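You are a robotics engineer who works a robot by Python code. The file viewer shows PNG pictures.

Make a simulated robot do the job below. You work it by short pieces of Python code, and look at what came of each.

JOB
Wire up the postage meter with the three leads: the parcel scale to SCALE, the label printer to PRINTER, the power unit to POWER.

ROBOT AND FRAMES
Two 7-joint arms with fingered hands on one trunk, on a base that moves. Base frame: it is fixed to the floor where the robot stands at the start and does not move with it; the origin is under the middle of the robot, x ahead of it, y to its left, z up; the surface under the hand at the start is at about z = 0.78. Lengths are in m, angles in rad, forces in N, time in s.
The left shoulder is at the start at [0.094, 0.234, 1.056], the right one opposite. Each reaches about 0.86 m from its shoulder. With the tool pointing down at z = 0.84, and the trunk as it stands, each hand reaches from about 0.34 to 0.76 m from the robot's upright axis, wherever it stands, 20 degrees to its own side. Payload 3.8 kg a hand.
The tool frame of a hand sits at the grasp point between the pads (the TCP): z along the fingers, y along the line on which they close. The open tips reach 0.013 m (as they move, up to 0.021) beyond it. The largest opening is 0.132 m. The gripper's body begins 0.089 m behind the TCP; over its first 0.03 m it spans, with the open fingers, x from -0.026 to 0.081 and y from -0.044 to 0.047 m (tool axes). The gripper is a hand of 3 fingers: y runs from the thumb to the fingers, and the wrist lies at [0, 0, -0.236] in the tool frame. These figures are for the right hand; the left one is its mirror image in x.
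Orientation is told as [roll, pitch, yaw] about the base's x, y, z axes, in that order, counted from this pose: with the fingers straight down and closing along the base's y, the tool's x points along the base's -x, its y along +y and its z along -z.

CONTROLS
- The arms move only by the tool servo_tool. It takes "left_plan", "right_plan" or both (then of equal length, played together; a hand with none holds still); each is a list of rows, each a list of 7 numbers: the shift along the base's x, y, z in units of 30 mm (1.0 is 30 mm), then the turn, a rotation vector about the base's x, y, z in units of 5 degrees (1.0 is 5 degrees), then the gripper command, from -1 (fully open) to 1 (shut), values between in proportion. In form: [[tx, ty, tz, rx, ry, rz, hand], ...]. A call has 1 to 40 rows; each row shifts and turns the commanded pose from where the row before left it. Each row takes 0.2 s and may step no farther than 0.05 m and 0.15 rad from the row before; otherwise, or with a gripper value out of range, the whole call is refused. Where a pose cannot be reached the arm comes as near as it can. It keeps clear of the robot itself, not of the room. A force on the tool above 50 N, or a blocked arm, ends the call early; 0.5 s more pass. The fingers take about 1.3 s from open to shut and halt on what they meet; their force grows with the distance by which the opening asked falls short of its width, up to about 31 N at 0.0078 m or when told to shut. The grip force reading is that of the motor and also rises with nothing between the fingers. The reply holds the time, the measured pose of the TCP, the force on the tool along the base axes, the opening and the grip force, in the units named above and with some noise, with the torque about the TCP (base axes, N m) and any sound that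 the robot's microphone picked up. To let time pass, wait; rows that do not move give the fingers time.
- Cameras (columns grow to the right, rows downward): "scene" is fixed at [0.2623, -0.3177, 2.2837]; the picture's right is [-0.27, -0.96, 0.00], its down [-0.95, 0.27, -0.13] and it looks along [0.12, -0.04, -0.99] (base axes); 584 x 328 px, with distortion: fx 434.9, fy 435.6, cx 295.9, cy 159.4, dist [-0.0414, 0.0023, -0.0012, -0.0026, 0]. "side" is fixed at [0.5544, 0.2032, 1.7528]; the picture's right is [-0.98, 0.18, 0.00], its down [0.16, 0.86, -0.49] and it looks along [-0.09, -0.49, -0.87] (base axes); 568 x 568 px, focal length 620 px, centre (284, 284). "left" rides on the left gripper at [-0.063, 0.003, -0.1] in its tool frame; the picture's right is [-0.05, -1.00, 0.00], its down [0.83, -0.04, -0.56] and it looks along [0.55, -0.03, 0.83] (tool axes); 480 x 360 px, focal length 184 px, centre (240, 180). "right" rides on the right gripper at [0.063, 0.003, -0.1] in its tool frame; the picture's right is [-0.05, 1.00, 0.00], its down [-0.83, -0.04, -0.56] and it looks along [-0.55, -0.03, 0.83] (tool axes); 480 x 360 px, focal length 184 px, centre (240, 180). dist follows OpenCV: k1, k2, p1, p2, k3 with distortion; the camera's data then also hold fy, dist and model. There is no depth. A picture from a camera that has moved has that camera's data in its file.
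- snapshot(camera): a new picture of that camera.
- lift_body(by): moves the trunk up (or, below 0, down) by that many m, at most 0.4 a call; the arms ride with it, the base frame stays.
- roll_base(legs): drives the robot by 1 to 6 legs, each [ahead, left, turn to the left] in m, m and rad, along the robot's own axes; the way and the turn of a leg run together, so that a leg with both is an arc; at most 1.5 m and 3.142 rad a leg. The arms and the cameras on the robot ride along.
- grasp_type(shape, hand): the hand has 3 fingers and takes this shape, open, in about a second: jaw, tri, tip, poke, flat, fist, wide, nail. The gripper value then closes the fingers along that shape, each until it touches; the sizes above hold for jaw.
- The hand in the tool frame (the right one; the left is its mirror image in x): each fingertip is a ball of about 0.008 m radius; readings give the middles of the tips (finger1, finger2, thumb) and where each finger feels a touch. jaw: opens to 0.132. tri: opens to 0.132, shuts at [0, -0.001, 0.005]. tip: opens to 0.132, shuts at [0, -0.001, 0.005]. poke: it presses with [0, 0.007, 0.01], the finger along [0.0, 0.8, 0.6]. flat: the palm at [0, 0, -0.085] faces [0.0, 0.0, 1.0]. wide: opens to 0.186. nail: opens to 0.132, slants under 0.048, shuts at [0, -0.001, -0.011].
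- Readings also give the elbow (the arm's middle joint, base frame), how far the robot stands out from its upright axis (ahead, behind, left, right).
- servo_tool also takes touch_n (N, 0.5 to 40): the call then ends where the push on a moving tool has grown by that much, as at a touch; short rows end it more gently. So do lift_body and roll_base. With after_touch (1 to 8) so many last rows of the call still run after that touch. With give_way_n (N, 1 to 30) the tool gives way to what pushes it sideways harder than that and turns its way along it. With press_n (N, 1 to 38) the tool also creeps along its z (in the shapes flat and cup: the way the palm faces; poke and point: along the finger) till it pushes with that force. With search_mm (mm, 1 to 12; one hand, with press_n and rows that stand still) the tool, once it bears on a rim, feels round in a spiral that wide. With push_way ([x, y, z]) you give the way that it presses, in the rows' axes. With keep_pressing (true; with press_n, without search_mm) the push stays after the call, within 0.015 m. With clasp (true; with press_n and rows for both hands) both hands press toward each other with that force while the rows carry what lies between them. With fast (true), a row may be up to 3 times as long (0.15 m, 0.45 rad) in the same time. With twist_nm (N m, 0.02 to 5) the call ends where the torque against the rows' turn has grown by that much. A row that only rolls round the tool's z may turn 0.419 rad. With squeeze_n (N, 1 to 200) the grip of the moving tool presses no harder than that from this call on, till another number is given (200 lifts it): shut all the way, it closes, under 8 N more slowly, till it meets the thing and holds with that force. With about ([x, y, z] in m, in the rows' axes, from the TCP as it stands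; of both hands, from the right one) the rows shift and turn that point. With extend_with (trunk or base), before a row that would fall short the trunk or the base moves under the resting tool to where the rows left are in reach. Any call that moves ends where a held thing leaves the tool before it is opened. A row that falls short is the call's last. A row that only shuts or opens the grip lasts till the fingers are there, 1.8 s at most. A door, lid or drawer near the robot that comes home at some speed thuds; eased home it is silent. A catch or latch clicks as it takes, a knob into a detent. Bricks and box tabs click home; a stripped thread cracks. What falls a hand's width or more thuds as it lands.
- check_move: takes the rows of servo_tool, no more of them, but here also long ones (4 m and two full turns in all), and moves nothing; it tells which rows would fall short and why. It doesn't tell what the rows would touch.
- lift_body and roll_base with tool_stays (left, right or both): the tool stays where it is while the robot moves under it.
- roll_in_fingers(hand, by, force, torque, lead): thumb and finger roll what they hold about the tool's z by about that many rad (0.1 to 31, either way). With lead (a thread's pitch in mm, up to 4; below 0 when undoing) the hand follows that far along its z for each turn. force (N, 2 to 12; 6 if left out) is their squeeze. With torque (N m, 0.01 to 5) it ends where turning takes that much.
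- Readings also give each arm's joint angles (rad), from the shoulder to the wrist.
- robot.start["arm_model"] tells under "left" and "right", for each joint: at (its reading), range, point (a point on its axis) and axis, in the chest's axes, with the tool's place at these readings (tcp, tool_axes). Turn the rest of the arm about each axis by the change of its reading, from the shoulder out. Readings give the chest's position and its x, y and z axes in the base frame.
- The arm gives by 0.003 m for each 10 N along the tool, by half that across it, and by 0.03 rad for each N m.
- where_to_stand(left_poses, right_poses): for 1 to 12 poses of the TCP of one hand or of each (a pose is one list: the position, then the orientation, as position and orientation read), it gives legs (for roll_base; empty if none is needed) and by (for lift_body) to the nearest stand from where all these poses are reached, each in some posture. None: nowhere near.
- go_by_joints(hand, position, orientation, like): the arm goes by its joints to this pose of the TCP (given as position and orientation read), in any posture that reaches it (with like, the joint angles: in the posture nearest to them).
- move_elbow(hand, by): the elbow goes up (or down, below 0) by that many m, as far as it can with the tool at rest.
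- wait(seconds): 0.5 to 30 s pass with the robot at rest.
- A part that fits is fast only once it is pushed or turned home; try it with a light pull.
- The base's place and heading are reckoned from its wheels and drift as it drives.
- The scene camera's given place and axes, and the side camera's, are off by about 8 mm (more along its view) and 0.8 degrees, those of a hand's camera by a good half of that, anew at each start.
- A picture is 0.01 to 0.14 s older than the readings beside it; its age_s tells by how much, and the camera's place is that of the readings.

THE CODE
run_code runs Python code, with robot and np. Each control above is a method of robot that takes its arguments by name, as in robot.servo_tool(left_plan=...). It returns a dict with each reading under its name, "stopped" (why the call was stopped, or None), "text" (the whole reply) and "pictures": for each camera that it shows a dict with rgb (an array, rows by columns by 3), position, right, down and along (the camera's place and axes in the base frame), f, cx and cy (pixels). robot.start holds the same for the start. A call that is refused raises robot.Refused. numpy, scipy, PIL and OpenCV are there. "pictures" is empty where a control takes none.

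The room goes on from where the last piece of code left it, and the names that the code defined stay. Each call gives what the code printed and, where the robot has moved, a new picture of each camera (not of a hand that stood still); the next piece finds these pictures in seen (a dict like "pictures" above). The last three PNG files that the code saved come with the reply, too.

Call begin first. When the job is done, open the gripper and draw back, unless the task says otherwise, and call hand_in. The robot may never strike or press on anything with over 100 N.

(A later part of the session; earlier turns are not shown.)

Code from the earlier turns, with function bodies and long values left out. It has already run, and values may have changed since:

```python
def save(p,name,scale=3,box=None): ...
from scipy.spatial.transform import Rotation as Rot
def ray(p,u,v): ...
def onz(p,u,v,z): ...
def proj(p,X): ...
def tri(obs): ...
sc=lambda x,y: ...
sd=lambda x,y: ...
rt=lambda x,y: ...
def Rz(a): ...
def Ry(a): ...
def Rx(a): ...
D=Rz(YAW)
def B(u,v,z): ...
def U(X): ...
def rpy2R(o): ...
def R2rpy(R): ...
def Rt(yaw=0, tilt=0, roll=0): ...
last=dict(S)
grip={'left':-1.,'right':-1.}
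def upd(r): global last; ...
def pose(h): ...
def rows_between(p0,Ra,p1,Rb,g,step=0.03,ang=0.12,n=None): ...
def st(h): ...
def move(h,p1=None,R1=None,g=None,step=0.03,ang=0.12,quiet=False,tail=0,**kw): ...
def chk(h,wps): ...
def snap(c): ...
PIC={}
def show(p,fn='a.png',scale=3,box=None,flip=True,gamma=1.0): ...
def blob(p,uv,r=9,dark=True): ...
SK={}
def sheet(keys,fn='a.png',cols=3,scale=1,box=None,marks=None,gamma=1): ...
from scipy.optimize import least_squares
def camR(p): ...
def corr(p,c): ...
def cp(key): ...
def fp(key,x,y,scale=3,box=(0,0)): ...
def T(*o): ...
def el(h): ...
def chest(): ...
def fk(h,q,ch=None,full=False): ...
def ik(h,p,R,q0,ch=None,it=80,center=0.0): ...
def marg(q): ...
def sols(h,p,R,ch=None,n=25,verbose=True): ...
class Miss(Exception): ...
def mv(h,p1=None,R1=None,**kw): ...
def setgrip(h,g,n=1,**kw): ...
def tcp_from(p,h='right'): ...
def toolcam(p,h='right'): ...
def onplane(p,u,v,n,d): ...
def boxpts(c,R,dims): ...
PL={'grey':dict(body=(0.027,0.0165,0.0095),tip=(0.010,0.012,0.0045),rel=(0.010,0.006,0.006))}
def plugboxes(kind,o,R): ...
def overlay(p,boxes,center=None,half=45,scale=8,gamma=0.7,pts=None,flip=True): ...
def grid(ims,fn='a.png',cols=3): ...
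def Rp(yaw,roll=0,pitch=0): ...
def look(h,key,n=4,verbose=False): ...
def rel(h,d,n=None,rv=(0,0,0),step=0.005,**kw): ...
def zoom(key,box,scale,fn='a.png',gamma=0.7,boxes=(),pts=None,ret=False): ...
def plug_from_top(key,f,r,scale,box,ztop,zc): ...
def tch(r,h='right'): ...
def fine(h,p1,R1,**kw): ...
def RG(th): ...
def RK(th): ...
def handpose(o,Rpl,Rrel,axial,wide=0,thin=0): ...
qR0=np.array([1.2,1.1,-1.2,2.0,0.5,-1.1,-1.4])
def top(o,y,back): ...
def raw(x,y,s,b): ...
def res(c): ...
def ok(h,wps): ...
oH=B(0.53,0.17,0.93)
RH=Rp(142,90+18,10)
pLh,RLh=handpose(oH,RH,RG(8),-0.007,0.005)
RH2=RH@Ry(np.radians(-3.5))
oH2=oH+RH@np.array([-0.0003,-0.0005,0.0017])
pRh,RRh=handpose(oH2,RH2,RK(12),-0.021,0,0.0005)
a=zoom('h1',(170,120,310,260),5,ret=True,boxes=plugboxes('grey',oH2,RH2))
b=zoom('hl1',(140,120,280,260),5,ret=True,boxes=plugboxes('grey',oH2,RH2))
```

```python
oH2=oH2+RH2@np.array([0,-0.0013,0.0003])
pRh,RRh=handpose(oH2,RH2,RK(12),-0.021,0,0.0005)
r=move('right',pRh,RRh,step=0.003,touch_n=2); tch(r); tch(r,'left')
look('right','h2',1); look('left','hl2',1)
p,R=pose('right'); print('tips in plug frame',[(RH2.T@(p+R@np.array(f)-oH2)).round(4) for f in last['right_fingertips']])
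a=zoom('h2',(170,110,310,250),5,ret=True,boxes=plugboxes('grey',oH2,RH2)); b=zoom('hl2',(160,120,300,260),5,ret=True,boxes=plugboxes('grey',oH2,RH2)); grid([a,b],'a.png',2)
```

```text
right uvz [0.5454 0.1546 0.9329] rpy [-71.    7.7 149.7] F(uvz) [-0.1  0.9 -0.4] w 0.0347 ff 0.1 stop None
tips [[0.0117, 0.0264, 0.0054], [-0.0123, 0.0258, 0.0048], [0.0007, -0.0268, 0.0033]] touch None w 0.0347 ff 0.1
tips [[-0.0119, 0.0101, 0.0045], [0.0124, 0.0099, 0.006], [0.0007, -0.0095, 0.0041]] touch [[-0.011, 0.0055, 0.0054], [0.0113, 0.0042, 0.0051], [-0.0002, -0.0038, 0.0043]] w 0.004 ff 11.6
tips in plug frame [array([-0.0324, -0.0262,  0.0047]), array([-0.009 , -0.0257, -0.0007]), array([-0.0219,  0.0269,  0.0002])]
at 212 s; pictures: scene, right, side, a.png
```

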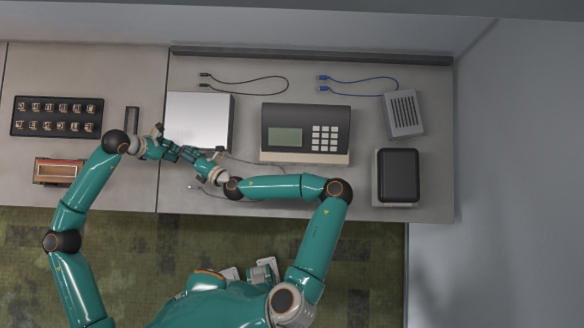

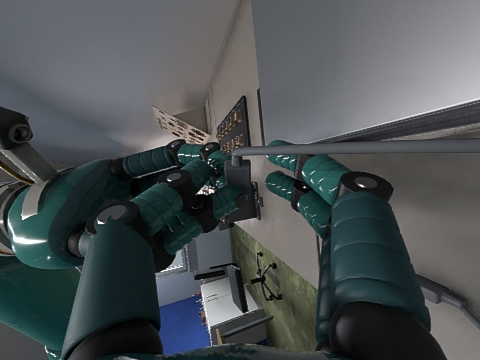

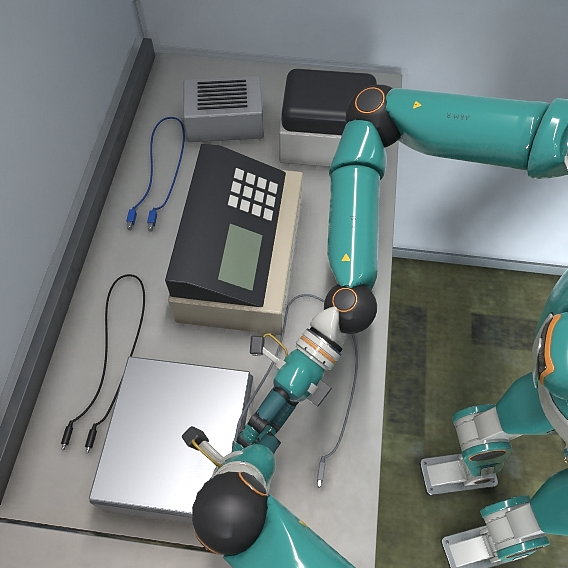

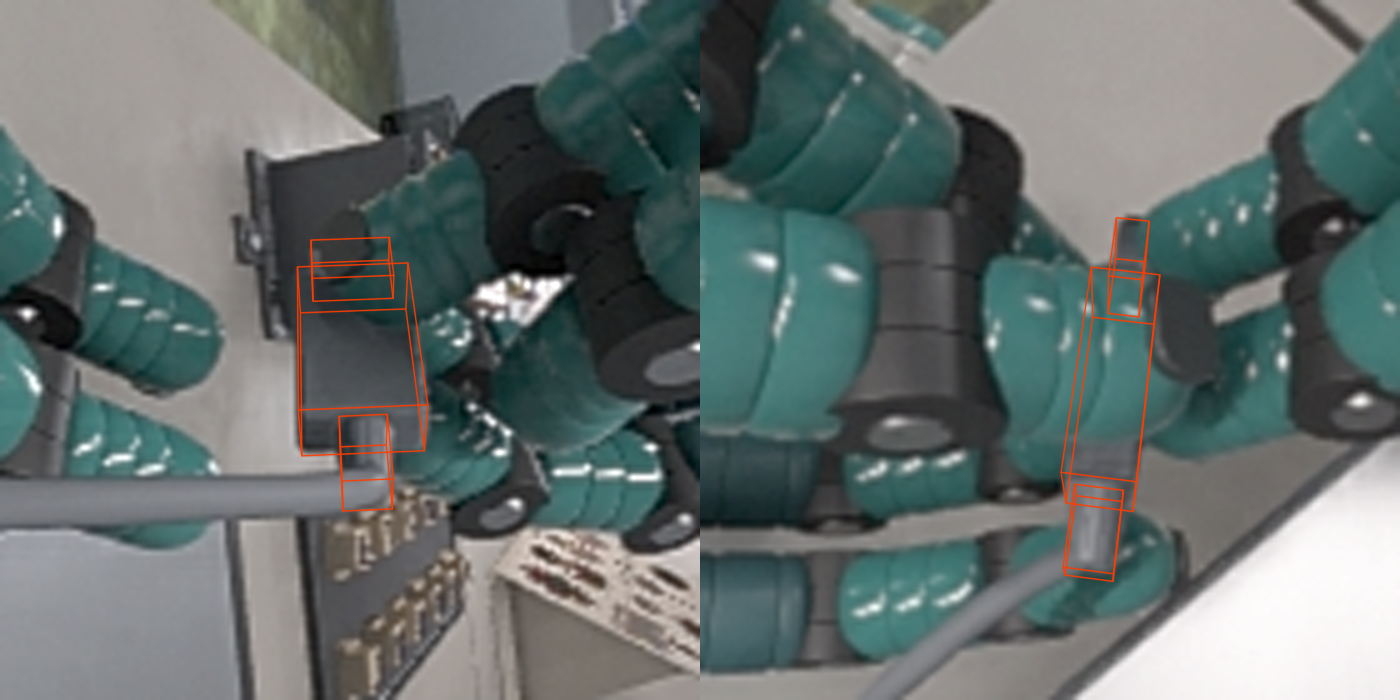

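```python
rel('right',U(-RH2[:,2]*0.0012))
r=setgrip('right',0.7,1,squeeze_n=8); tch(r)
r=setgrip('right',1.0,2); r=upd(robot.wait(seconds=1.5)); tch(r); tch(r,'left'); st('right'); st('left')
look('right','h3',1); look('left','hl3',1)
a=zoom('h3',(170,110,310,250),5,ret=True,boxes=plugboxes('grey',oH2,RH2)); b=zoom('hl3',(160,120,300,260),5,ret=True,boxes=plugboxes('grey',oH2,RH2)); grid([a,b],'a.png',2)
```

```text
tips [[0.0121, 0.0145, 0.0038], [-0.012, 0.0161, 0.0049], [-0.0001, -0.0157, 0.0027]] touch [None, None, [-0.0006, -0.0088, 0.0043]] w 0.0192 ff 0.0
tips [[0.0128, 0.0133, 0.0045], [-0.0121, 0.0141, 0.0052], [-0.0001, -0.0155, 0.0046]] touch [[0.008, 0.008, 0.0058], [-0.0106, 0.0086, 0.0048], [-0.0001, -0.0087, 0.0047]] w 0.0126 ff 7.8
tips [[-0.0119, 0.0101, 0.0045], [0.0124, 0.0099, 0.006], [0.0007, -0.0095, 0.0041]] touch [[-0.0118, 0.0045, 0.0042], [0.0111, 0.0042, 0.0046], [0.0006, -0.0036, 0.0041]] w 0.004 ff 11.9
right uvz [0.5436 0.1523 0.9331] rpy [-70.9   7.7 149.7] F(uvz) [-0.3  0.2 -0.2] w 0.0126 ff 7.8 stop None
left uvz [0.5359 0.1701 0.9389] rpy [-18.7 -17.5 -35.3] F(uvz) [-0.3  0.5 -0.4] w 0.004 ff 11.9 stop None
at 217 s; pictures: scene, right, side, a.png
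```

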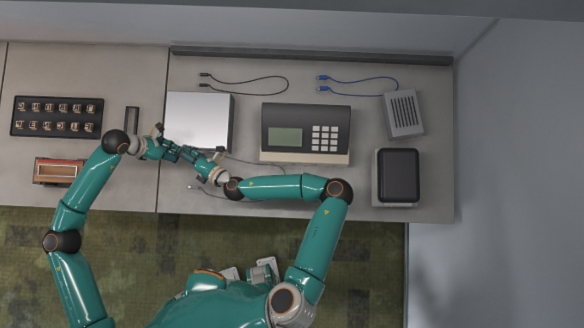

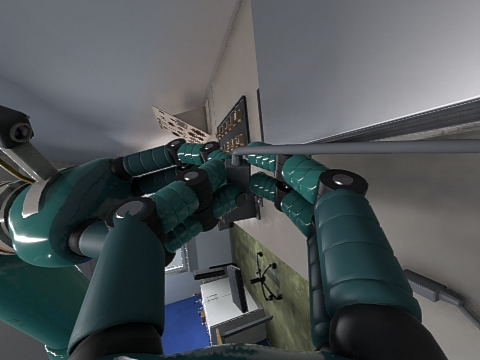

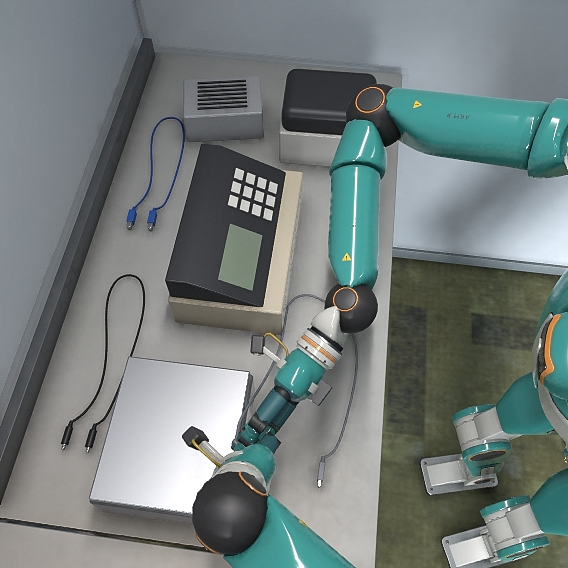

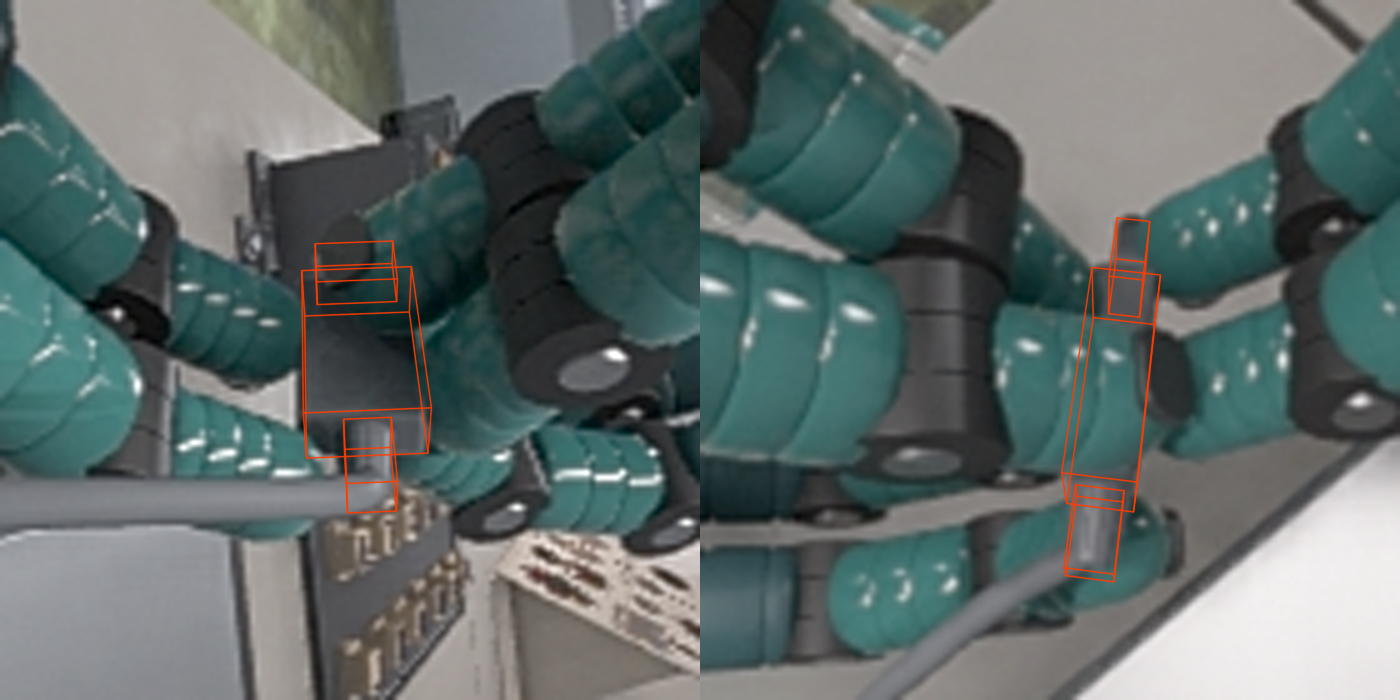

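```python
r=setgrip('right',1.0,2,squeeze_n=15); r=upd(robot.wait(seconds=0.5)); tch(r)
r=setgrip('left',0.68,2); tch(r); tch(r,'left')
r=rel('left',U(RH2[:,0]*0.035),step=0.005,touch_n=3); st('left'); tch(r)
look('left','hl4',1)
r=rel('left',U(RH2[:,0]*0.02+RH2[:,1]*0.04),step=0.01); st('left')
look('right','h4',1)
a=zoom('h4',(170,110,310,250),5,ret=True,boxes=plugboxes('grey',oH2,RH2)); b=zoom('hl4',(160,170,300,310),5,ret=True,boxes=plugboxes('grey',oH2,RH2)); grid([a,b],'a.png',2)
```

```text
tips [[0.0121, 0.0107, 0.0034], [-0.0121, 0.0141, 0.0052], [0.0006, -0.0154, 0.0039]] touch [[0.0068, 0.0085, 0.005], [-0.0107, 0.008, 0.0048], [0.0012, -0.0075, 0.0041]] w 0.0116 ff 15.0
tips [[0.0121, 0.0107, 0.0034], [-0.0121, 0.0141, 0.0052], [-0.0004, -0.0141, 0.0023]] touch [[0.0074, 0.009, 0.0045], [-0.0114, 0.0082, 0.0049], [-0.0013, -0.008, 0.0029]] w 0.0116 ff 15.1
tips [[-0.0121, 0.0187, 0.0046], [0.0121, 0.0183, 0.0049], [0.0004, -0.02, 0.0046]] touch None w 0.0211 ff 0.1
left uvz [0.5071 0.192  0.9324] rpy [-18.8 -17.6 -35.2] F(uvz) [-0.3 -0.2  0. ] w 0.0211 ff 0.0 stop None
tips [[0.0121, 0.0107, 0.0034], [-0.0121, 0.0141, 0.0052], [-0.0004, -0.0141, 0.0023]] touch [[0.0077, 0.007, 0.0047], [-0.0108, 0.0079, 0.0052], [-0.0004, -0.0086, 0.0033]] w 0.0116 ff 14.7
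left uvz [0.4969 0.2208 0.9661] rpy [-18.6 -17.6 -35.2] F(uvz) [0.1 0.6 0.1] w 0.0211 ff 0.0 stop None
at 224 s; pictures: scene, left, side, a.png
```

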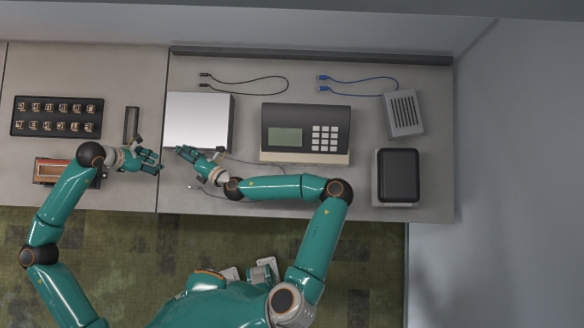

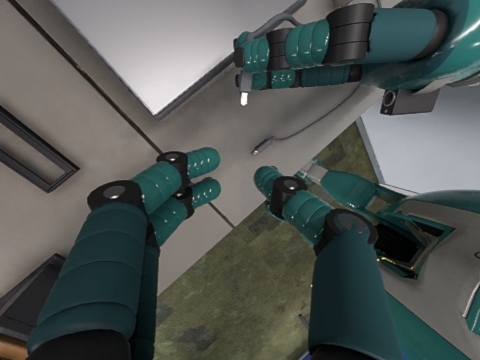

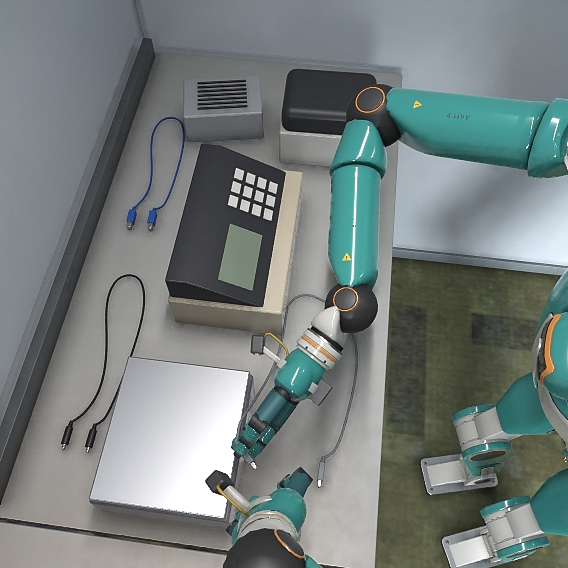

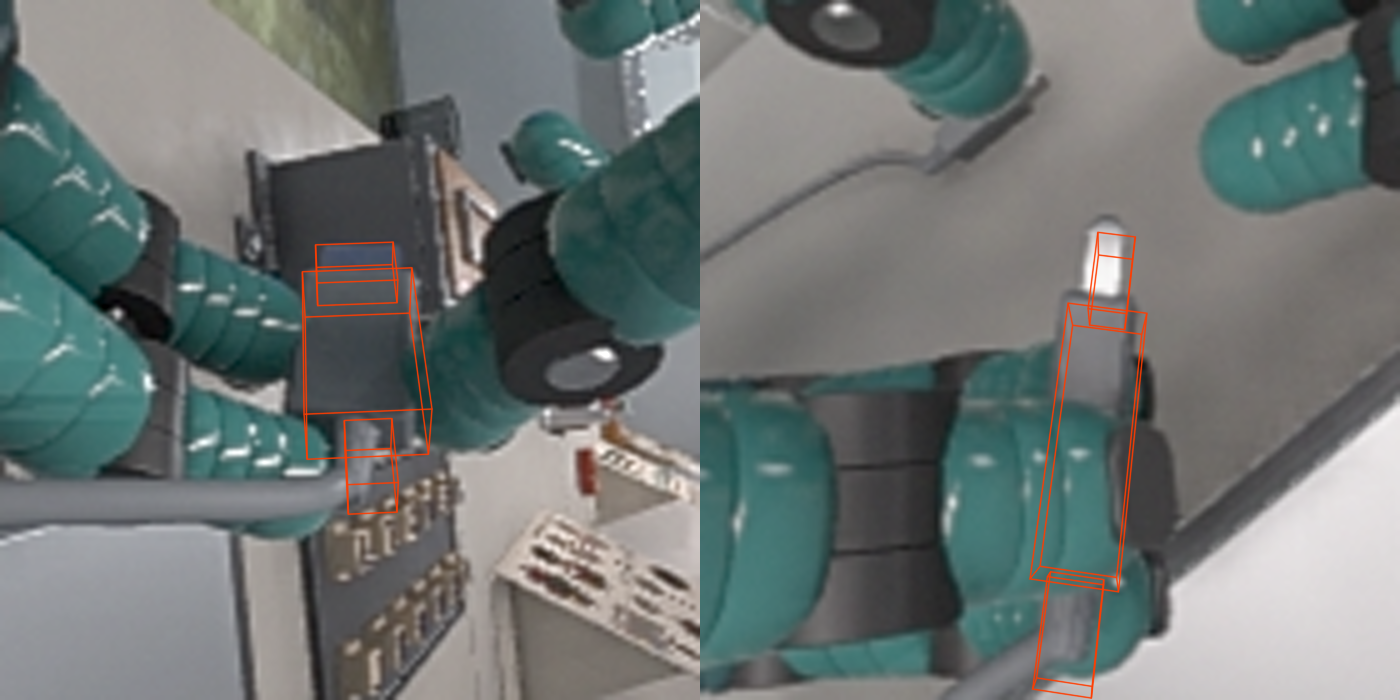

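```python
p,R=pose('right'); Rin=R.T@RH2@Rz(np.radians(8)); oin=R.T@(oH2+RH2@np.array([0.001,0.0,-0.0005])-p)
print(oin,Rin)
mv('left',B(0.45,0.28,1.0),Rt(-50,0),step=0.02)
wps=[(B(0.50,0.08,0.92),Rt(110,10,-25)),(B(0.48,-0.03,0.90),Rt(70,12,0)),(B(0.465,-0.13,0.88),Rt(30,12,0)),(B(0.45,-0.195,0.85),Rt(8,12,0))]
print(ok('right',wps))
for w in wps: mv('right',*w,step=0.02,ang=0.1)
el('right'); tch(last)
look('right','i0',2); zoom('i0',(180,110,300,230),8)
```

```text
[-0.0208 -0.0004  0.0087] [[-0.9698  0.1399  0.1997]
 [-0.1422 -0.9898  0.0033]
 [ 0.1981 -0.0252  0.9799]]
left uvz [0.4505 0.2807 1.0002] rpy [ -0.2   0.2 -50.1] F(uvz) [ 0.6 -0.2  0.4] w 0.0212 ff 0.0 stop None
every row is in reach
right uvz [0.4981 0.0815 0.9208] rpy [-25.  -10.4 109.8] F(uvz) [-0.5 -0.9 -0.4] w 0.0116 ff 15.6 stop None
right uvz [ 0.4803 -0.031   0.8993] rpy [ -0.2 -12.   70.3] F(uvz) [-0.2 -0.6 -0.7] w 0.0116 ff 15.1 stop None
right uvz [ 0.467  -0.1299  0.8799] rpy [  0.2 -12.1  29.9] F(uvz) [-0.2 -0.8 -0.4] w 0.0116 ff 14.6 stop None
right uvz [ 0.4489 -0.1968  0.8526] rpy [ -0.1 -12.1   7.9] F(uvz) [-0.1  0.3 -0.4] w 0.0116 ff 15.3 stop None
  OFF by 0.0034 0.003
right elbow [ 0.3146 -0.4673  1.1871] [1.098, 1.635, -1.152, 2.365, 1.183, -1.169, -0.26]
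tips [[0.0121, 0.0107, 0.0034], [-0.0121, 0.0141, 0.0052], [-0.0004, -0.0141, 0.0023]] touch [[0.0087, 0.0071, 0.0037], [-0.0113, 0.0081, 0.0045], [-0.0013, -0.0076, 0.0047]] w 0.0116 ff 15.3
at 234 s; pictures: scene, right, left, side, a.png
```

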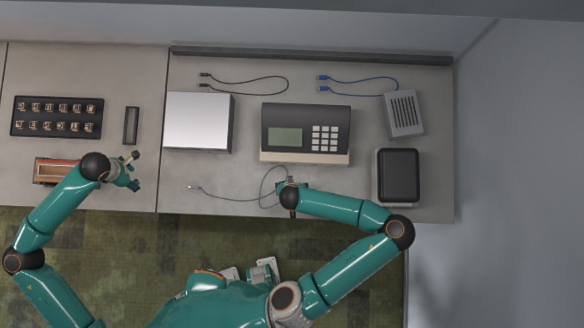

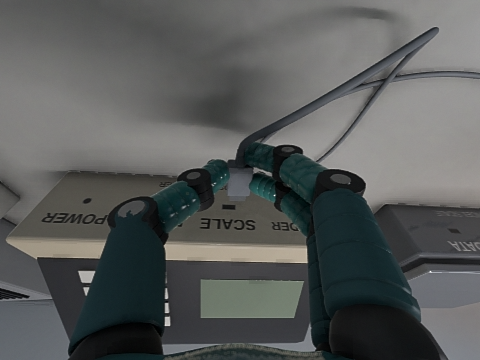

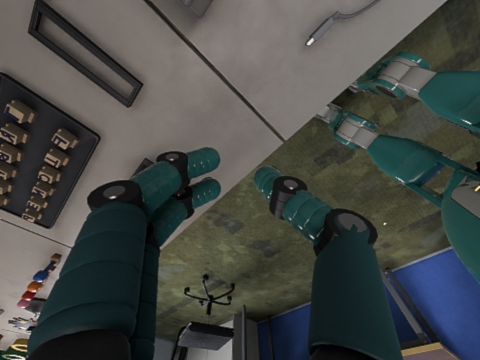

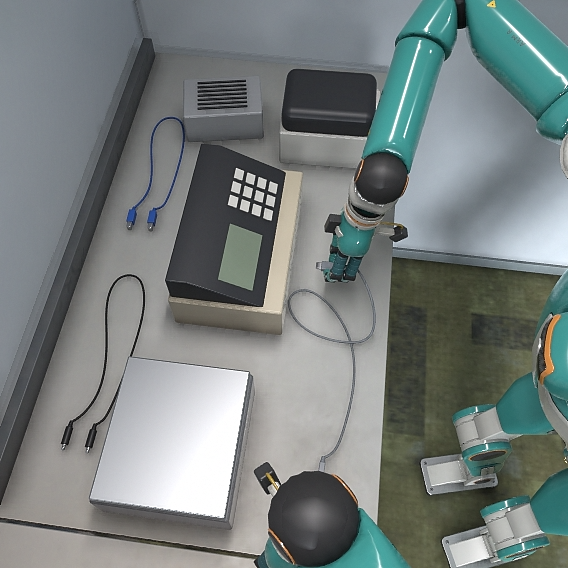

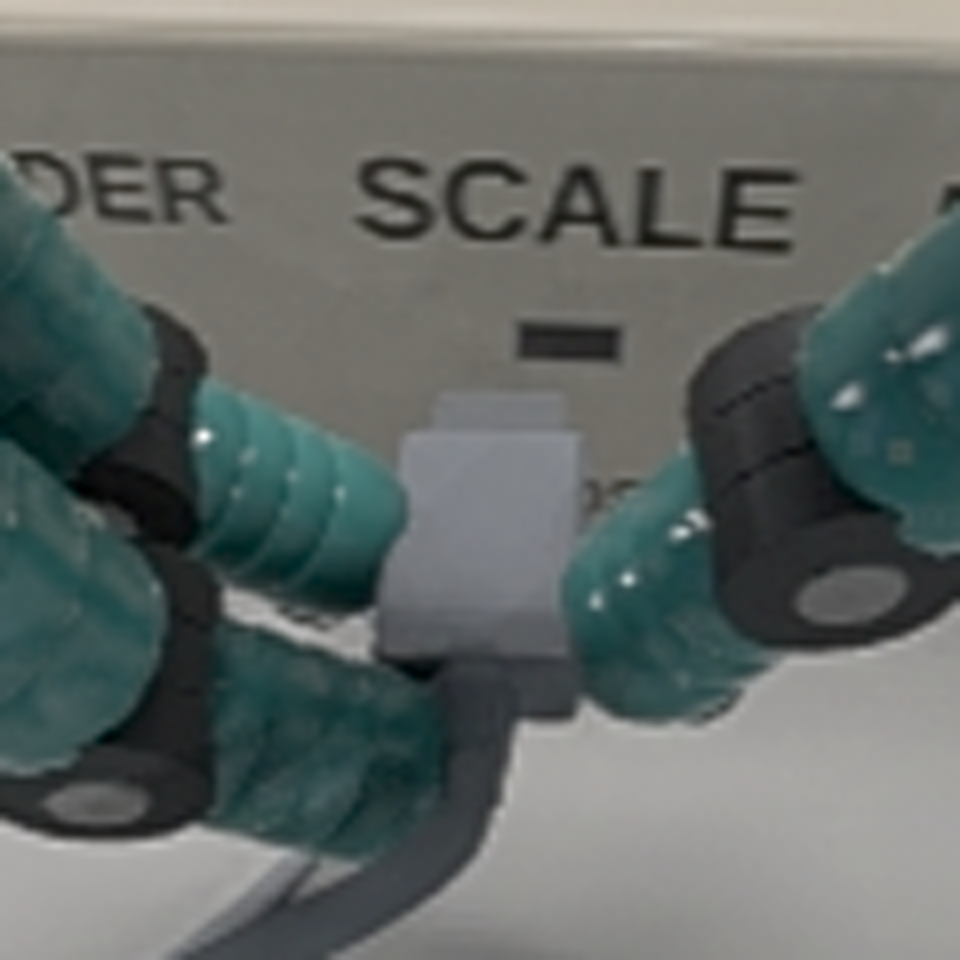

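```python
def fit_in_hand(key,pts,scale,box,o0,R0_,sp=0.0015,sr=(3,2,6),h='right',extra=()):
    tcam=toolcam(PIC[key],h)
    def res(x):
        o=o0+x[:3]; R=R0_@Rot.from_rotvec(x[3:]).as_matrix()
        r=[(proj(tcam,o+R@np.array(X))[0]-raw(*uv,scale,box))/0.4 for X,uv in pts]
        return np.r_[np.concatenate(r),x[:3]/sp,x[3:]/np.radians(sr)]
    s=least_squares(res,np.zeros(6),x_scale=0.001)
    o=o0+s.x[:3]; R=R0_@Rot.from_rotvec(s.x[3:]).as_matrix()
    print('do',s.x[:3],'dr',np.degrees(s.x[3:]).round(1),'res',(s.fun[:2*len(pts)]*0.4).round(1)); return o,R
# plug frame in this grip: y to the right (thumb side), z down
W,Tk,L=0.0080,0.0045,0.0272
pts=[((0,-W+.0003,-Tk),(403,432)),((0,W-.0003,-Tk),(582,434)),((-L,-W,-Tk+.0005),(376,655)),((-L,W,-Tk+.0005),(575,659)),((-L,W,Tk),(576,718)),((0.008,-0.006,-0.002),(436,394)),((0.008,0.006,-0.002),(566,395))]
oin2,Rin2=fit_in_hand('i0',pts,8,(180,110),oin,Rin)
t,R=PIC['i0']['tcp']; print('plug now',U(t+R@oin2),np.degrees(Rot.from_matrix(D.T@R@Rin2@Rx(np.pi)).as_euler('xyz')))
zoom('i0',(200,130,280,220),10,boxes=plugboxes('grey',t+R@oin2,R@Rin2),pts=[SK['SCALE']])
```

```text
do [ 0.0002 -0.0004  0.001 ] dr [-2.3  0.2 -1.9] res [-0.9  0.4  0.6  0.6  0.2  0.1 -0.1  0.2 -0.  -0.9 -0.2 -0.2  0.6 -0.1]
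plug now [ 0.4706 -0.1948  0.847 ] [-2.2091 -0.6196  1.6846]
at 234 s; pictures: a.png
```

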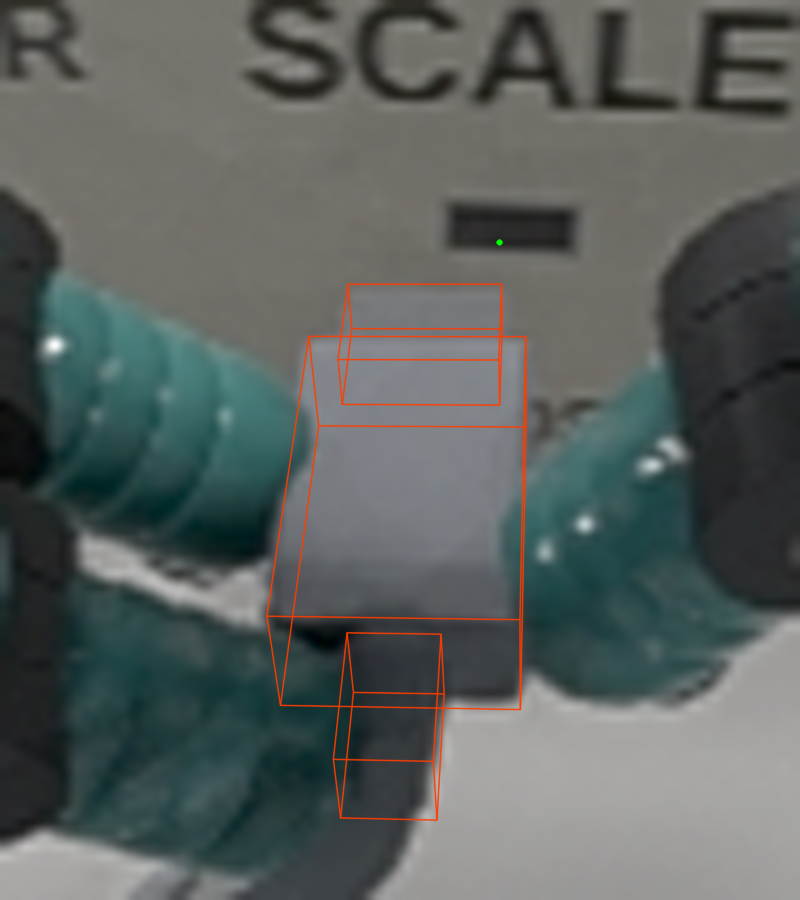

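```python
INH={'o':oin2,'R':Rin2,'kind':'grey'}
def hand_for(Sk,fyaw,gap,dv=0,dz=0,roll=0,pitch=0):
    Rpl=Rp(fyaw,180+roll,pitch); R=Rpl@INH['R'].T
    o=Sk+Rp(fyaw)@np.array([-gap-PL[INH['kind']]['tip'][0],dv,dz]); return o-R@INH['o'],R
def offs(key,Sk,fyaw,uv=None,r=10):
    p=cp(key); t,R=PIC[key]['tcp']; Rf=Rp(fyaw); n=Rf[:,0]
    if uv is None: uv=blob(p,proj(p,Sk)[0],r)[:2]
    X=onplane(p,*uv,n,Sk@n)
    Rpl=R@INH['R']; tip=t+R@INH['o']+Rpl[:,0]*PL[INH['kind']]['tip'][0]
    d=Rf.T@(X-tip); print('socket seen',U(X),'socket-tip (gap,left,up) mm',(d*1000).round(1),'plug rpy',np.degrees(Rot.from_matrix(Rf.T@Rpl@Rx(np.pi)).as_euler('xyz')).round(1)); return d
def inhand_boxes(key):
    t,R=PIC[key]['tcp']; return plugboxes(INH['kind'],t+R@INH['o'],R@INH['R'])
Sk=SK['SCALE']
mv('right',*hand_for(Sk,0,0.018),step=0.008)
look('right','i1',1); d=offs('i1',Sk,0)
rel('right',d-[0.005,0,0],step=0.003,touch_n=2); st('right')
look('right','i2',2)
a=zoom('i1',(205,140,275,210),10,ret=True,boxes=inhand_boxes('i1')); b=zoom('i2',(205,140,275,210),10,ret=True); grid([a,b],'a.png',2)
```

```text
right uvz [ 0.4733 -0.1987  0.826 ] rpy [  1.8 -11.5   6.1] F(uvz) [ 0.  -1.   0.2] w 0.0116 ff 15.3 stop None
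socket seen [ 0.5223 -0.1989  0.8221] socket-tip (gap,left,up) mm [18.  -2.5  2.7] plug rpy [-0.3  0.1  0.1]
right uvz [ 0.4884 -0.2022  0.8268] rpy [  1.8 -11.5   6.1] F(uvz) [-0.5  0.  -0.3] w 0.0116 ff 15.2 stop None
at 238 s; pictures: scene, right, side, a.png
```

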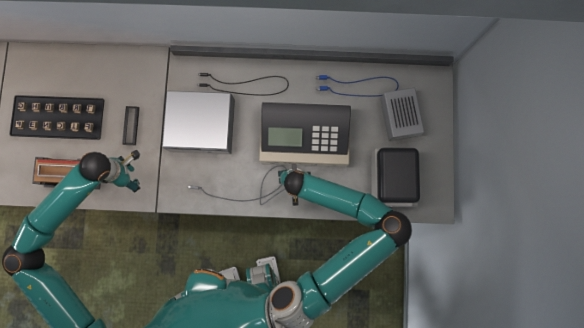

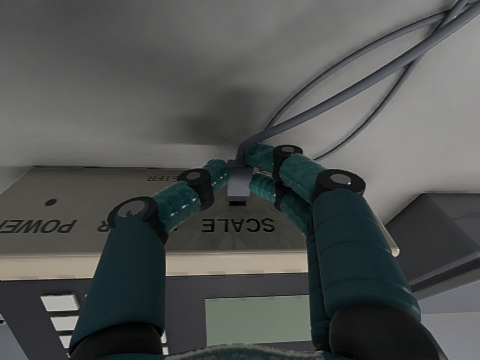

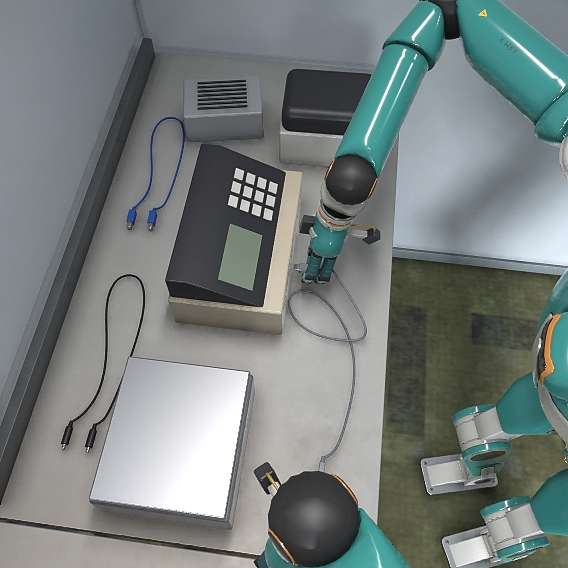

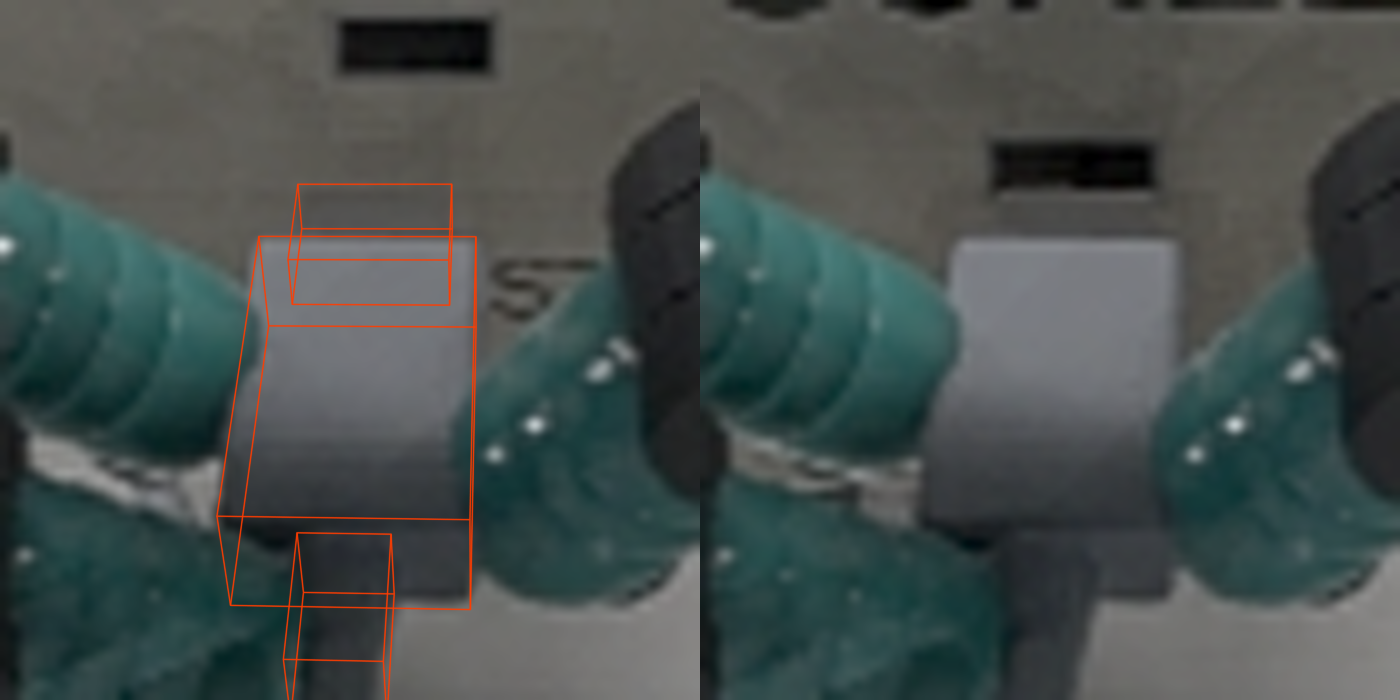

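```python
d=offs('i2',Sk,0)
def tipgap(Sk,fyaw,h='right'):
    t,R=pose(h); Rpl=R@INH['R']; tip=t+R@INH['o']+Rpl[:,0]*PL[INH['kind']]['tip'][0]
    d=Rp(fyaw).T@(tip-Sk)*1000; print('  tip in socket frame mm (depth,left,up)',d.round(1),'F',(Rp(fyaw).T@np.array(last[h+'_ft_force'])).round(1),'T',(Rp(fyaw).T@np.array(last[h+'_wrist_torque'])).round(2)); return d
tipgap(Sk,0)
r=rel('right',(0.016,0,0),step=0.001,touch_n=3); print(r['stopped']); tipgap(Sk,0); tch(r); print([l for l in r['text'].split('\n') if 'sound' in l or 'click' in l or 'heard' in l])
look('right','i3',1); zoom('i3',(205,140,275,210),10)
```

```text
socket seen [ 0.5223 -0.1993  0.8228] socket-tip (gap,left,up) mm [3.6 0.3 1.3] plug rpy [-0.4  0.   0.1]
  tip in socket frame mm (depth,left,up) [-3.6 -0.8 -0.5] F [ 0.   0.4 -0.5] T [0.   0.   0.01]
stopped in row 10 (right hand): the force on the tool changed by as much as was asked; the commanded pose now lies on the row's line, as far along as the tool got
  tip in socket frame mm (depth,left,up) [ 2.6 -1.6  0. ] F [0.5 0.5 0.2] T [0.02 0.03 0.05]
tips [[0.0121, 0.0107, 0.0034], [-0.0121, 0.0141, 0.0052], [-0.0004, -0.0141, 0.0023]] touch [[0.0091, 0.0068, 0.0041], [-0.0112, 0.007, 0.0058], [-0.0008, -0.0083, 0.0039]] w 0.0116 ff 15.3
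[]
at 241 s; pictures: scene, right, side, a.png
```

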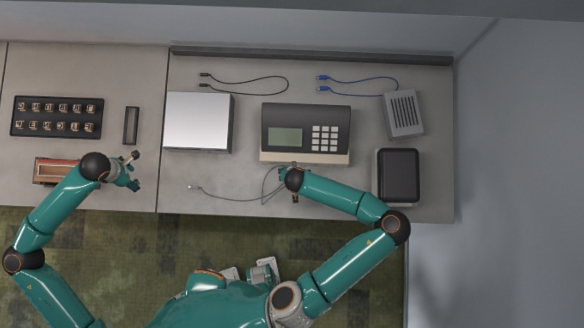

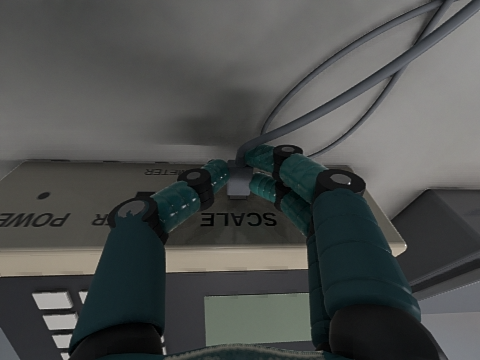

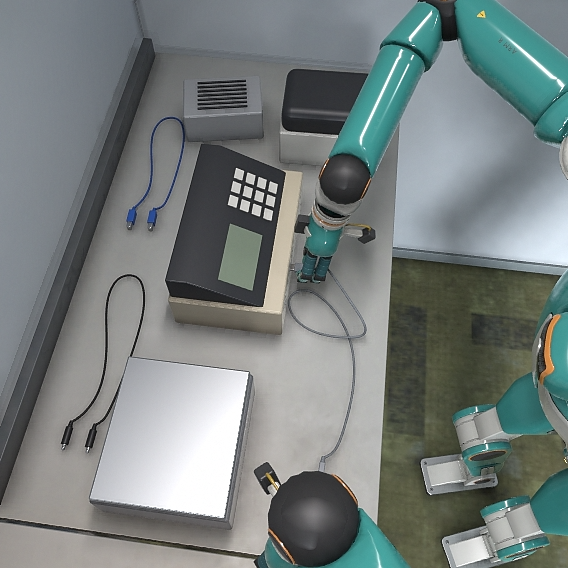

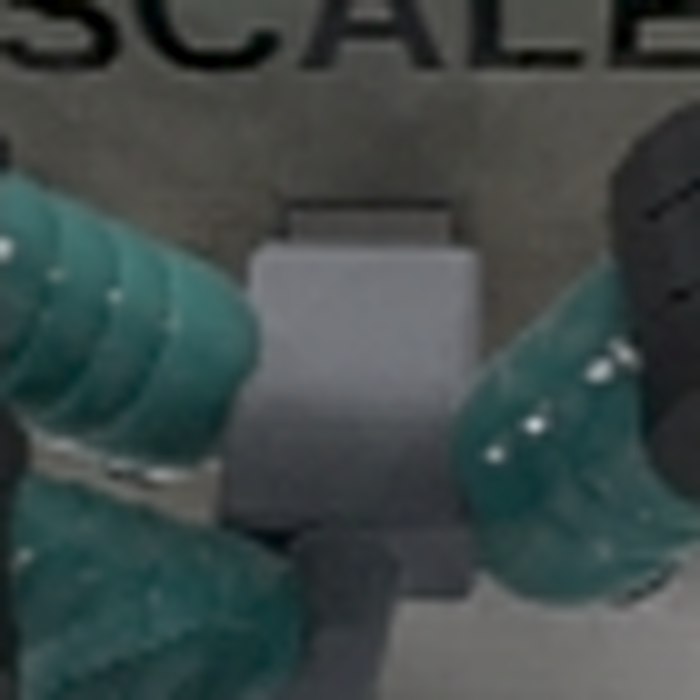

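```python
def extra(r):
    ls=[l for l in r['text'].split('\n') if not l.startswith(('left_','right_','clock','trunk','robot x','stands','chest','right joints','left joints'))]
    if ls: print('  >>',ls)
def push(Sk,fyaw,n,step=0.001,fmax=14,h='right'):
    for i in range(n):
        d=Rp(fyaw)@np.array([step,0,0])
        r=upd(robot.servo_tool(**{h+'_plan':[list(map(float,np.r_[d/0.03,0,0,0,grip[h]]))]+[[0,0,0,0,0,0,grip[h]]]*3}))
        last[h+'_ft_force']=r.get(h+'_mean force',r[h+'_ft_force']); tipgap(Sk,fyaw,h); extra(r)
        if -(Rp(fyaw).T@np.array(last[h+'_ft_force']))[0]>fmax: break
    return r
r=push(Sk,0,8,fmax=10); tch(r)
look('right','i4',1); zoom('i4',(205,140,275,210),10)
```

```text
tip in socket frame mm (depth,left,up) [ 2.7 -1.5  0.3] F [-0.2  0.4 -0.1] T [-0.04  0.03  0.01]
  tip in socket frame mm (depth,left,up) [ 2.9 -1.4 -0.1] F [-2.3  0.2 -0.2] T [-0.04 -0.01  0.  ]
  tip in socket frame mm (depth,left,up) [ 3.1 -1.3 -0.3] F [-3.7 -0.1  0.2] T [ 0.03  0.01 -0.01]
  tip in socket frame mm (depth,left,up) [ 4.4 -0.8 -0.4] F [-5.3  0.2 -0. ] T [-0.01  0.07 -0.02]
  tip in socket frame mm (depth,left,up) [ 4.9 -0.7 -0.3] F [-5.5 -0.  -0.2] T [-0.01  0.08  0.01]
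  tip in socket frame mm (depth,left,up) [ 4.8 -0.3  0. ] F [-6.3 -0.3 -0.1] T [-0.04  0.05 -0.01]
  tip in socket frame mm (depth,left,up) [ 6.1  0.5 -1.8] F [-8.2 -0.4 -0.3] T [0.01 0.06 0.03]
  tip in socket frame mm (depth,left,up) [ 6.2  0.5 -1.3] F [-8.5 -0.   0.1] T [-0.05  0.09  0.  ]
tips [[0.0121, 0.0107, 0.0034], [-0.0121, 0.0141, 0.0052], [-0.0004, -0.0141, 0.0023]] touch [[0.0095, 0.0079, 0.0043], [-0.0111, 0.0077, 0.0051], [-0.0016, -0.0083, 0.004]] w 0.0117 ff 14.8
at 250 s; pictures: scene, right, side, a.png
```

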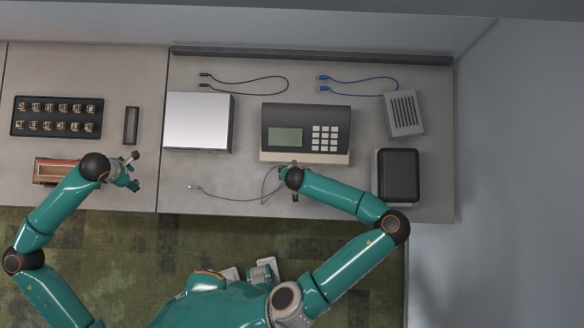

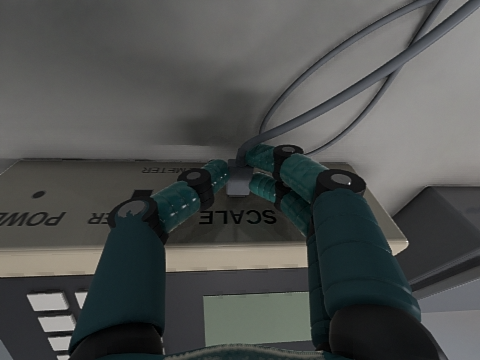

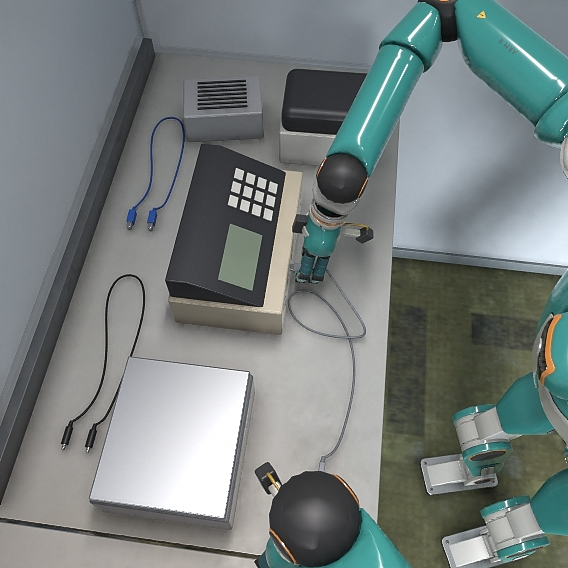

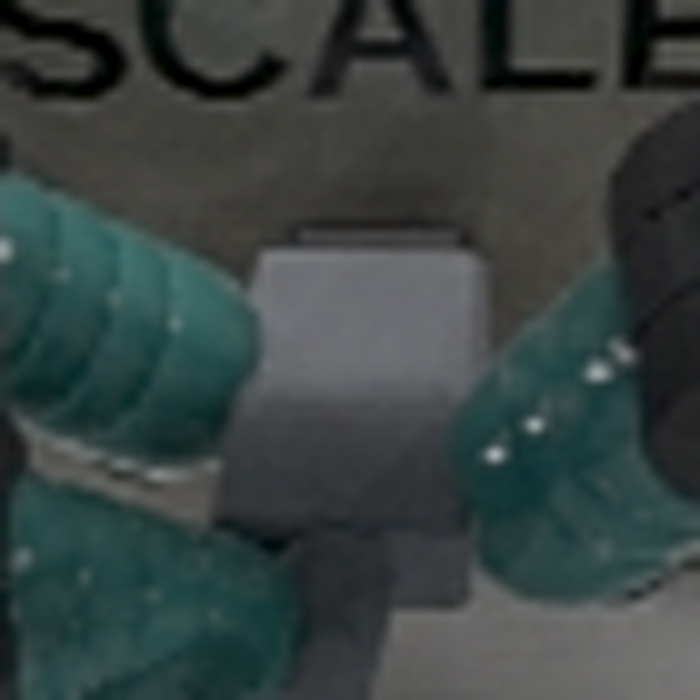

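```python
r=push(Sk,0,8,fmax=14); tch(r)
look('right','i5',1); zoom('i5',(205,140,275,210),10)
```

```text
tip in socket frame mm (depth,left,up) [ 7.1  0.1 -0.5] F [-10.2  -0.3   0.3] T [0.03 0.04 0.04]
  tip in socket frame mm (depth,left,up) [ 8.7 -0.3 -0.5] F [-7.4  0.2 -0.1] T [0.01 0.06 0.01]
  >> ['heard: snap']
  tip in socket frame mm (depth,left,up) [ 9.  -0.3 -0.4] F [-8.   0.1  0. ] T [-0.02  0.08  0.05]
  tip in socket frame mm (depth,left,up) [11.2 -1.1 -0. ] F [-8.9 -0.1 -0.2] T [-0.    0.01  0.  ]
  tip in socket frame mm (depth,left,up) [11.4 -1.   0. ] F [-10.4  -0.2   0. ] T [0.   0.02 0.01]
  tip in socket frame mm (depth,left,up) [11.5 -1.2 -0.1] F [-11.9   0.2  -0.1] T [-0.01  0.07  0.07]
  tip in socket frame mm (depth,left,up) [11.6 -1.1 -0.4] F [-13.9  -0.5  -0.1] T [0.02 0.03 0.05]
  tip in socket frame mm (depth,left,up) [11.7 -1.2 -0.5] F [-16.1  -1.1   0.4] T [0.06 0.07 0.06]
tips [[0.0121, 0.0107, 0.0034], [-0.0121, 0.0141, 0.0052], [-0.0004, -0.0141, 0.0023]] touch [[0.0076, 0.0092, 0.0046], [-0.0107, 0.0078, 0.0052], [-0.0012, -0.0079, 0.0028]] w 0.012 ff 14.8
at 257 s; pictures: scene, right, side, a.png
```

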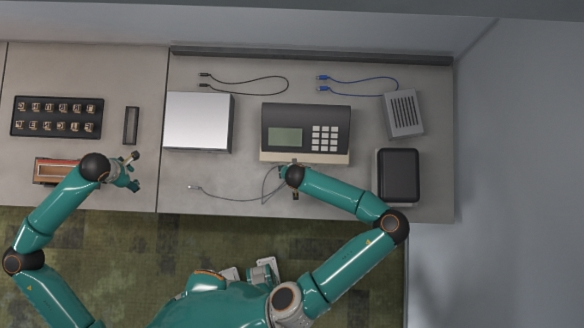

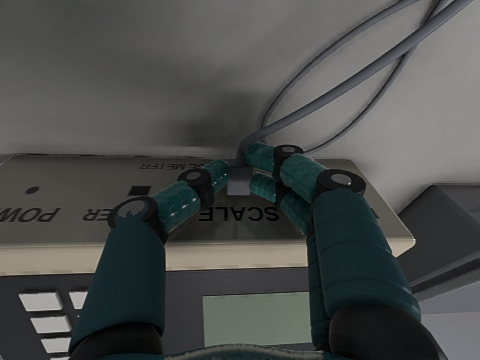

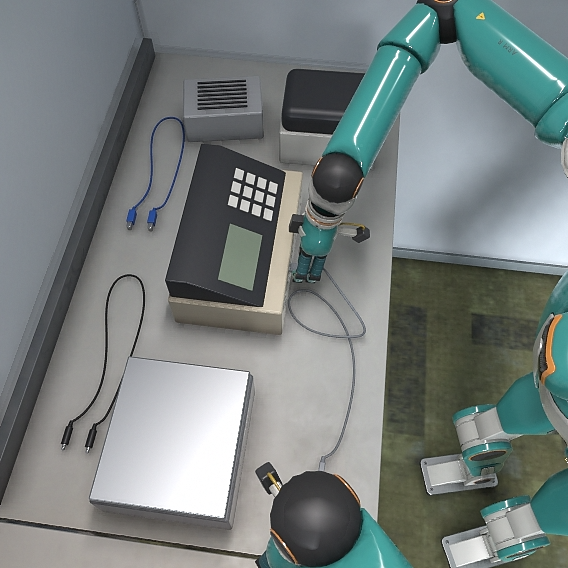

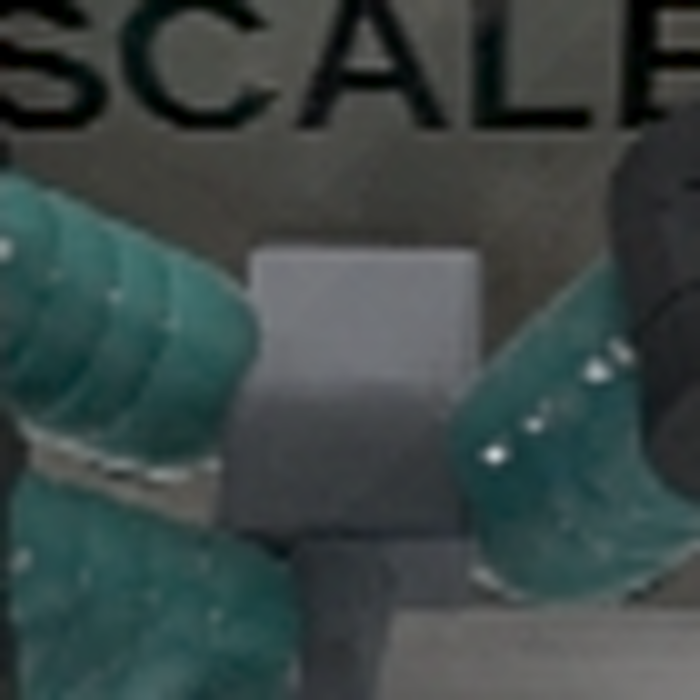

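```python
def ease(Sk,fyaw,target,h='right',k=2.0,n=6):
    for i in range(n):
        F=(Rp(fyaw).T@np.array(last[h+'_ft_force']))[0]
        if abs(F-target)<0.7: break
        s=np.clip((F-target)/k*0.8,-4,4)*0.001
        d=Rp(fyaw)@np.array([s,0,0])
        r=upd(robot.servo_tool(**{h+'_plan':[list(map(float,np.r_[d/0.03,0,0,0,grip[h]]))]+[[0,0,0,0,0,0,grip[h]]]*4}))
        last[h+'_ft_force']=r.get(h+'_mean force',r[h+'_ft_force']); tipgap(Sk,fyaw,h); extra(r)
ease(Sk,0,2.5); ease(Sk,0,-6); ease(Sk,0,-1)
r=setgrip('right',0.55,2); tch(r); extra(r)
rel('right',(-0.004,0,0.03),step=0.005)
look('right','i6',1); zoom('i6',(170,130,310,270),6)
```

```text
tip in socket frame mm (depth,left,up) [11.4 -1.1 -0.1] F [-9.6 -0.6 -0.2] T [-0.01  0.04  0.03]
  tip in socket frame mm (depth,left,up) [11.1 -1.2  0.2] F [-3.9 -0.2  0.2] T [-0.03  0.03  0.  ]
  tip in socket frame mm (depth,left,up) [11.4 -0.1  0.2] F [ 0.8  0.1 -0. ] T [ 0.02 -0.03 -0.02]
  tip in socket frame mm (depth,left,up) [11.4 -0.1  0.1] F [ 2.4 -0.1  0.3] T [-0.   -0.03  0.02]
  tip in socket frame mm (depth,left,up) [11.7 -0.   0.4] F [-0.9 -0.1  0.1] T [-0.06  0.01  0.  ]
  tip in socket frame mm (depth,left,up) [11.9  0.1  0.4] F [-6.5 -0.3  0.2] T [-0.05  0.06  0.05]
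  tip in socket frame mm (depth,left,up) [11.6 -0.   0.4] F [-2.1 -0.3  0. ] T [-0.01  0.03  0.03]
  tip in socket frame mm (depth,left,up) [11.6 -0.   0.3] F [-2.1 -0.3  0.2] T [-0.02  0.05 -0.03]
  tip in socket frame mm (depth,left,up) [11.6 -0.   0.3] F [-1.1  0.1 -0.1] T [0.03 0.01 0.05]
tips [[0.0117, 0.0231, 0.0048], [-0.0114, 0.0232, 0.006], [0.0003, -0.0242, 0.0041]] touch None w 0.0307 ff 0.2
at 271 s; pictures: scene, right, side, a.png
```

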